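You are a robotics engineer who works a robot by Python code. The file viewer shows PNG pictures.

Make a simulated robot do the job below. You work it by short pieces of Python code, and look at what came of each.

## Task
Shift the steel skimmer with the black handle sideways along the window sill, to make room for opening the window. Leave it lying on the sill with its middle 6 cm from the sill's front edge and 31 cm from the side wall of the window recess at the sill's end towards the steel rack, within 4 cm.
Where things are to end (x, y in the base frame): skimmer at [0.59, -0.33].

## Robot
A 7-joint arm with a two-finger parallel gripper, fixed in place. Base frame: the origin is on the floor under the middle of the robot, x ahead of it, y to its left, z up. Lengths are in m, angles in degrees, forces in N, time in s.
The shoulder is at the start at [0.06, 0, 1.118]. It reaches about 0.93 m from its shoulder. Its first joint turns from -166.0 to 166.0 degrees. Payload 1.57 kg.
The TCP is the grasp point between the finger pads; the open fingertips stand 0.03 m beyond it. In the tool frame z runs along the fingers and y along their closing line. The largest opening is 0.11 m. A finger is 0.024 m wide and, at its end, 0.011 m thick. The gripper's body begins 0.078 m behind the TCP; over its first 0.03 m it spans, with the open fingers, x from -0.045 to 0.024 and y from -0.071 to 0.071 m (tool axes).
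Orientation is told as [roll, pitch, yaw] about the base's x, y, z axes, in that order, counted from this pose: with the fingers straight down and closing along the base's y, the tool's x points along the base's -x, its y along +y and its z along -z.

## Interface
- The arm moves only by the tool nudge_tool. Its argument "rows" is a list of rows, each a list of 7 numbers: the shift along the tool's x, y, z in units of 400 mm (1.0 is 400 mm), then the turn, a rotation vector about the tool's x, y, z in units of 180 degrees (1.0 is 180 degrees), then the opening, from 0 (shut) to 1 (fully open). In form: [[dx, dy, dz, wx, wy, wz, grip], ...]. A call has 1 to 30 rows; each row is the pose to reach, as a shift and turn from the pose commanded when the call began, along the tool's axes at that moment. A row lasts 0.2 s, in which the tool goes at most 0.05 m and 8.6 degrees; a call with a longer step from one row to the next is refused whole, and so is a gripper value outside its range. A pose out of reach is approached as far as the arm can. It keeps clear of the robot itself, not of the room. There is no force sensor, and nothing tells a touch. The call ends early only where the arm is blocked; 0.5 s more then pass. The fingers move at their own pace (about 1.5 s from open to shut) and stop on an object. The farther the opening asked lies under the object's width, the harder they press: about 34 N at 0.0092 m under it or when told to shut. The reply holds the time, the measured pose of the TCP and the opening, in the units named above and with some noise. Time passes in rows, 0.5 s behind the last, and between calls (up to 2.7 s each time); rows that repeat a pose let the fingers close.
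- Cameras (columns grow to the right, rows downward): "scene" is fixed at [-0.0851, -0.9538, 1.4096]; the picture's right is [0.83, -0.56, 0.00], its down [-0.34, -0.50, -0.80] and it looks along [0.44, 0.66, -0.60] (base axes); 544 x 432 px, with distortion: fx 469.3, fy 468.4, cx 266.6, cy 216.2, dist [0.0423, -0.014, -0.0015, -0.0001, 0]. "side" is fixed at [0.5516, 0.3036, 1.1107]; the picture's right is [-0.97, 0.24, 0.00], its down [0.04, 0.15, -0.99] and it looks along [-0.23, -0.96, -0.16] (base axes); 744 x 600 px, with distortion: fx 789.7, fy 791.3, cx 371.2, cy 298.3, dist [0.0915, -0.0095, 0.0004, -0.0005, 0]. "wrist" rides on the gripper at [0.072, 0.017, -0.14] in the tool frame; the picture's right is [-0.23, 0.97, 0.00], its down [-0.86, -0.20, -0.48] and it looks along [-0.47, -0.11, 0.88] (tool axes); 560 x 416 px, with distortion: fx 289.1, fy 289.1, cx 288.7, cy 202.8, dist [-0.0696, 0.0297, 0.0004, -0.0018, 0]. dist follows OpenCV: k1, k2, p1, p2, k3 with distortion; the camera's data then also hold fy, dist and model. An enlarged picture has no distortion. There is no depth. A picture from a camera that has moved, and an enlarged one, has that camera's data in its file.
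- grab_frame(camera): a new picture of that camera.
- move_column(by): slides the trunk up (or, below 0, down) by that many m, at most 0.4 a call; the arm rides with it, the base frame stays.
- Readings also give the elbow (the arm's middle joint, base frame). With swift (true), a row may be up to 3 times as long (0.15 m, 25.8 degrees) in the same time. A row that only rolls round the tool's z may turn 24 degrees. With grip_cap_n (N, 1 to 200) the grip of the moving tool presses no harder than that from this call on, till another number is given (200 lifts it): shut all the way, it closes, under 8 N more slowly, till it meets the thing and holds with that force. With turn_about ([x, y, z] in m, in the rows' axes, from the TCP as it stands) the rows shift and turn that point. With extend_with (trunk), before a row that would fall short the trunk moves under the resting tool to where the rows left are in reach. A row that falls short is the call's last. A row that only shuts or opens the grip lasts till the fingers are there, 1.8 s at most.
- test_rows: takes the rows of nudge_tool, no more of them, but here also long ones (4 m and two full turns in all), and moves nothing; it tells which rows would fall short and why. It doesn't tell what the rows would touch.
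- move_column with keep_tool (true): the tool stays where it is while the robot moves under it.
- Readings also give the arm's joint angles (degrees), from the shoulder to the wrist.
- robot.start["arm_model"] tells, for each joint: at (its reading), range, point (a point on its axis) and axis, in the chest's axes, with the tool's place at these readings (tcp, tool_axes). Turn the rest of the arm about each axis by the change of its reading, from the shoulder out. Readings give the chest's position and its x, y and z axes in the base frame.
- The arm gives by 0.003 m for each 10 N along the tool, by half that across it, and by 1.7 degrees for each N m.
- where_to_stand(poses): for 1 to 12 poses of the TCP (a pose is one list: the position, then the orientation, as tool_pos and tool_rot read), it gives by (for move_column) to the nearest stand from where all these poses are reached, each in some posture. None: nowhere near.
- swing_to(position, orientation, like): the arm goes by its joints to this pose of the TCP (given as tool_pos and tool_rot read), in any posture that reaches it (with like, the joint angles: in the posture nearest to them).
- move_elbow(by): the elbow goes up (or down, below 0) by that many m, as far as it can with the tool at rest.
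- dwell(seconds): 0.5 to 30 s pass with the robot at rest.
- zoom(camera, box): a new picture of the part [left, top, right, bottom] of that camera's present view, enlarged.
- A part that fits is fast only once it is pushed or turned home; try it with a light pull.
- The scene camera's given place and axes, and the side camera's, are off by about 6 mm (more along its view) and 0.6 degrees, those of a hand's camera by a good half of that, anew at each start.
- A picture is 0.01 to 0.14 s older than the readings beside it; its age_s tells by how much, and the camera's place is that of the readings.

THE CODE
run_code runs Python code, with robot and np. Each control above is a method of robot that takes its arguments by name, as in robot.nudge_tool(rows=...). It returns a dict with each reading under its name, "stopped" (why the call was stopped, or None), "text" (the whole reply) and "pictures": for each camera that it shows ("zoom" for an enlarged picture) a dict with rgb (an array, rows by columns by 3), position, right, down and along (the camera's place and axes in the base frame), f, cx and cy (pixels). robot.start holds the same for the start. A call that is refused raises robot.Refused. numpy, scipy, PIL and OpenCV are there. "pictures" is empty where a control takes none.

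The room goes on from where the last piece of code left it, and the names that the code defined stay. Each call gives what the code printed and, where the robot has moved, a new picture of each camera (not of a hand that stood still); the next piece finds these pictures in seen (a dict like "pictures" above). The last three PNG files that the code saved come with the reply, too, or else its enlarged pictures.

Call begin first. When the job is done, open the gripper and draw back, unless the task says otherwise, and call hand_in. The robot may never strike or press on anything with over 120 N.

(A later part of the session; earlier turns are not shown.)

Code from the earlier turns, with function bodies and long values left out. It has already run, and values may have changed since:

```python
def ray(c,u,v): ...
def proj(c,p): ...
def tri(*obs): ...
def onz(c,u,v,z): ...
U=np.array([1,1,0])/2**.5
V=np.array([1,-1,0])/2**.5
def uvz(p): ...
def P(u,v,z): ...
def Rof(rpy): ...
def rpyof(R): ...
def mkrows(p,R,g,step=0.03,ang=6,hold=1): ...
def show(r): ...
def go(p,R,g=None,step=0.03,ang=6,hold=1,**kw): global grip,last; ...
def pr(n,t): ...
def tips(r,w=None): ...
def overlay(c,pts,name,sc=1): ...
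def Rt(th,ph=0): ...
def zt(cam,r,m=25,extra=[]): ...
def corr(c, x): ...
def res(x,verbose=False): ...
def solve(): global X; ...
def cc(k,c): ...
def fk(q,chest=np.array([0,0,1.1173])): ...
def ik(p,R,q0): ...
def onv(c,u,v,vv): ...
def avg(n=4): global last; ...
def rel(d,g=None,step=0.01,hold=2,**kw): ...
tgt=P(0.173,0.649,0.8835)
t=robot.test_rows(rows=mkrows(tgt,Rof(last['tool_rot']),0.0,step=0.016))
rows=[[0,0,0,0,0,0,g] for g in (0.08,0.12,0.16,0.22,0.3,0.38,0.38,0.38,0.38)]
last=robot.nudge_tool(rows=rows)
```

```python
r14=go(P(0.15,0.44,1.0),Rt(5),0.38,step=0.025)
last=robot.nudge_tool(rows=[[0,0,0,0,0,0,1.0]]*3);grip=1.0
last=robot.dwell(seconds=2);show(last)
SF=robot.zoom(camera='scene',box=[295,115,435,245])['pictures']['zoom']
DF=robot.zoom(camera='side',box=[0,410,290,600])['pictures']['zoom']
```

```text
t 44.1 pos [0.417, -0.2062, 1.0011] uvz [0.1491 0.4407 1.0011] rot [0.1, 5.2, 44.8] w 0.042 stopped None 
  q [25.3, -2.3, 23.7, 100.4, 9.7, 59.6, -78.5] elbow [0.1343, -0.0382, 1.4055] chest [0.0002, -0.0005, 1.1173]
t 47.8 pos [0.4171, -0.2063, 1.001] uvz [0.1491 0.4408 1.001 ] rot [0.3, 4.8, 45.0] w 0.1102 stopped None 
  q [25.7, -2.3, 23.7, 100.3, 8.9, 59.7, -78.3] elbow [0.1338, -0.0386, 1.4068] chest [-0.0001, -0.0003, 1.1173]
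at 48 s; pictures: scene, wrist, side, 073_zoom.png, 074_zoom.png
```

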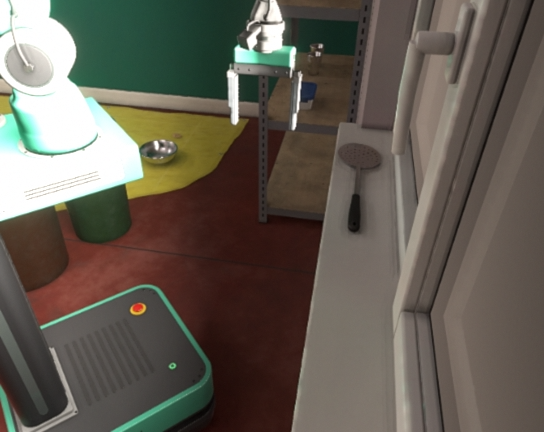

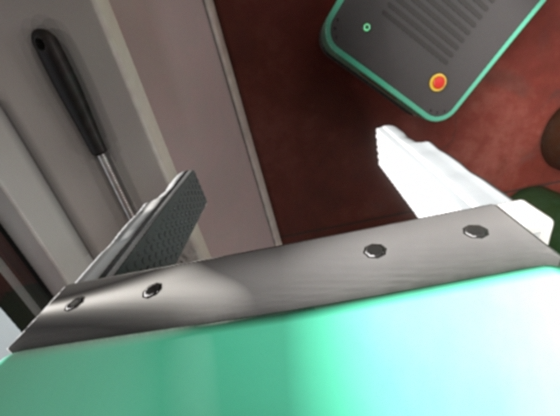

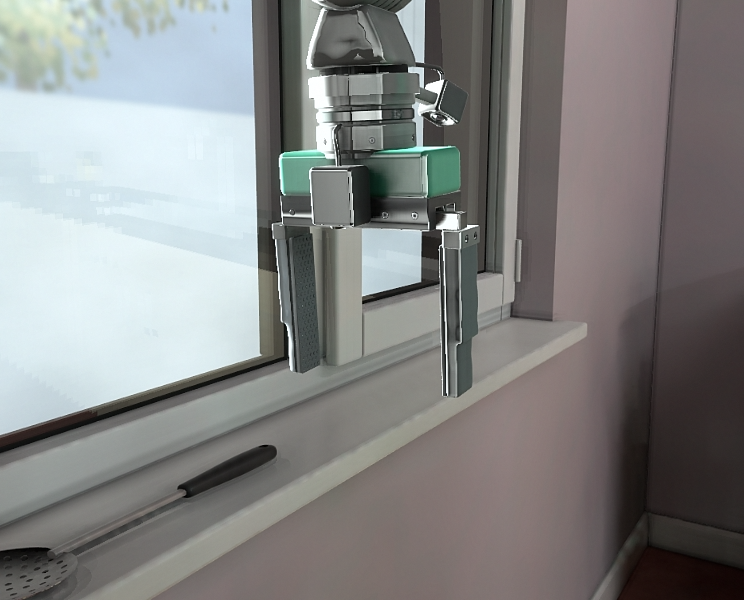

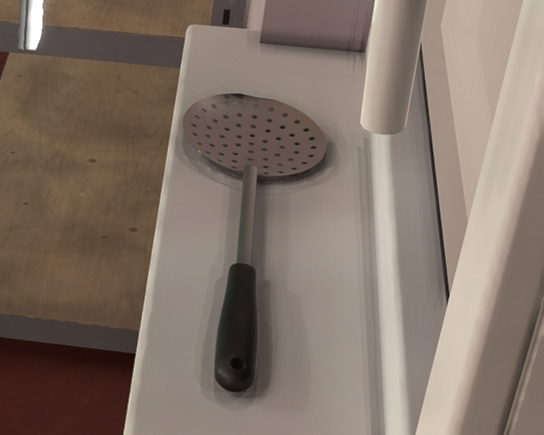

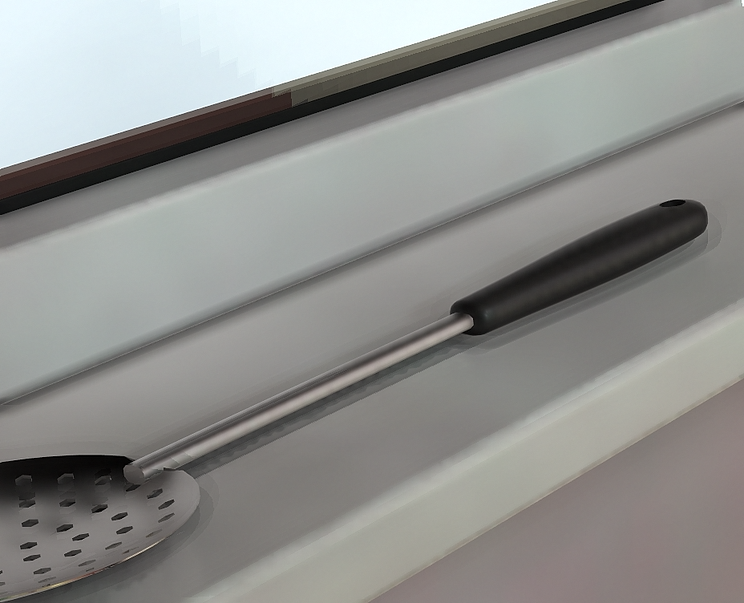

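```python
h,e1=tri((cc('s',SF),237,363),(cc('d',DF),672,203));re,e2=tri((cc('s',SF),250,166),(cc('d',DF),133,463))
ax=(re-h)/np.linalg.norm(re-h)
mid=h+ax*(0.3623-0.205)
print('hole',uvz(h),e1,'rod end',uvz(re),e2)
print('middle',mid,'from edge',mid@V-0.5885,'from recess wall',0.474-mid@U,'off goal',np.hypot(mid[0]-0.59,mid[1]+0.33))
```

```text
hole [0.0147 0.6488 0.844 ] [0.0002, 0.0002] rod end [0.2532 0.6485 0.8395] [0.0011, 0.0011]
middle [ 0.5803 -0.337   0.841 ] from edge 0.06013140083615276 from recess wall 0.30200772898632244 off goal 0.012007860900989405
at 48 s; pictures: none, as the robot has not moved
```

Request:
hand_in()

```text
Handed in.
```

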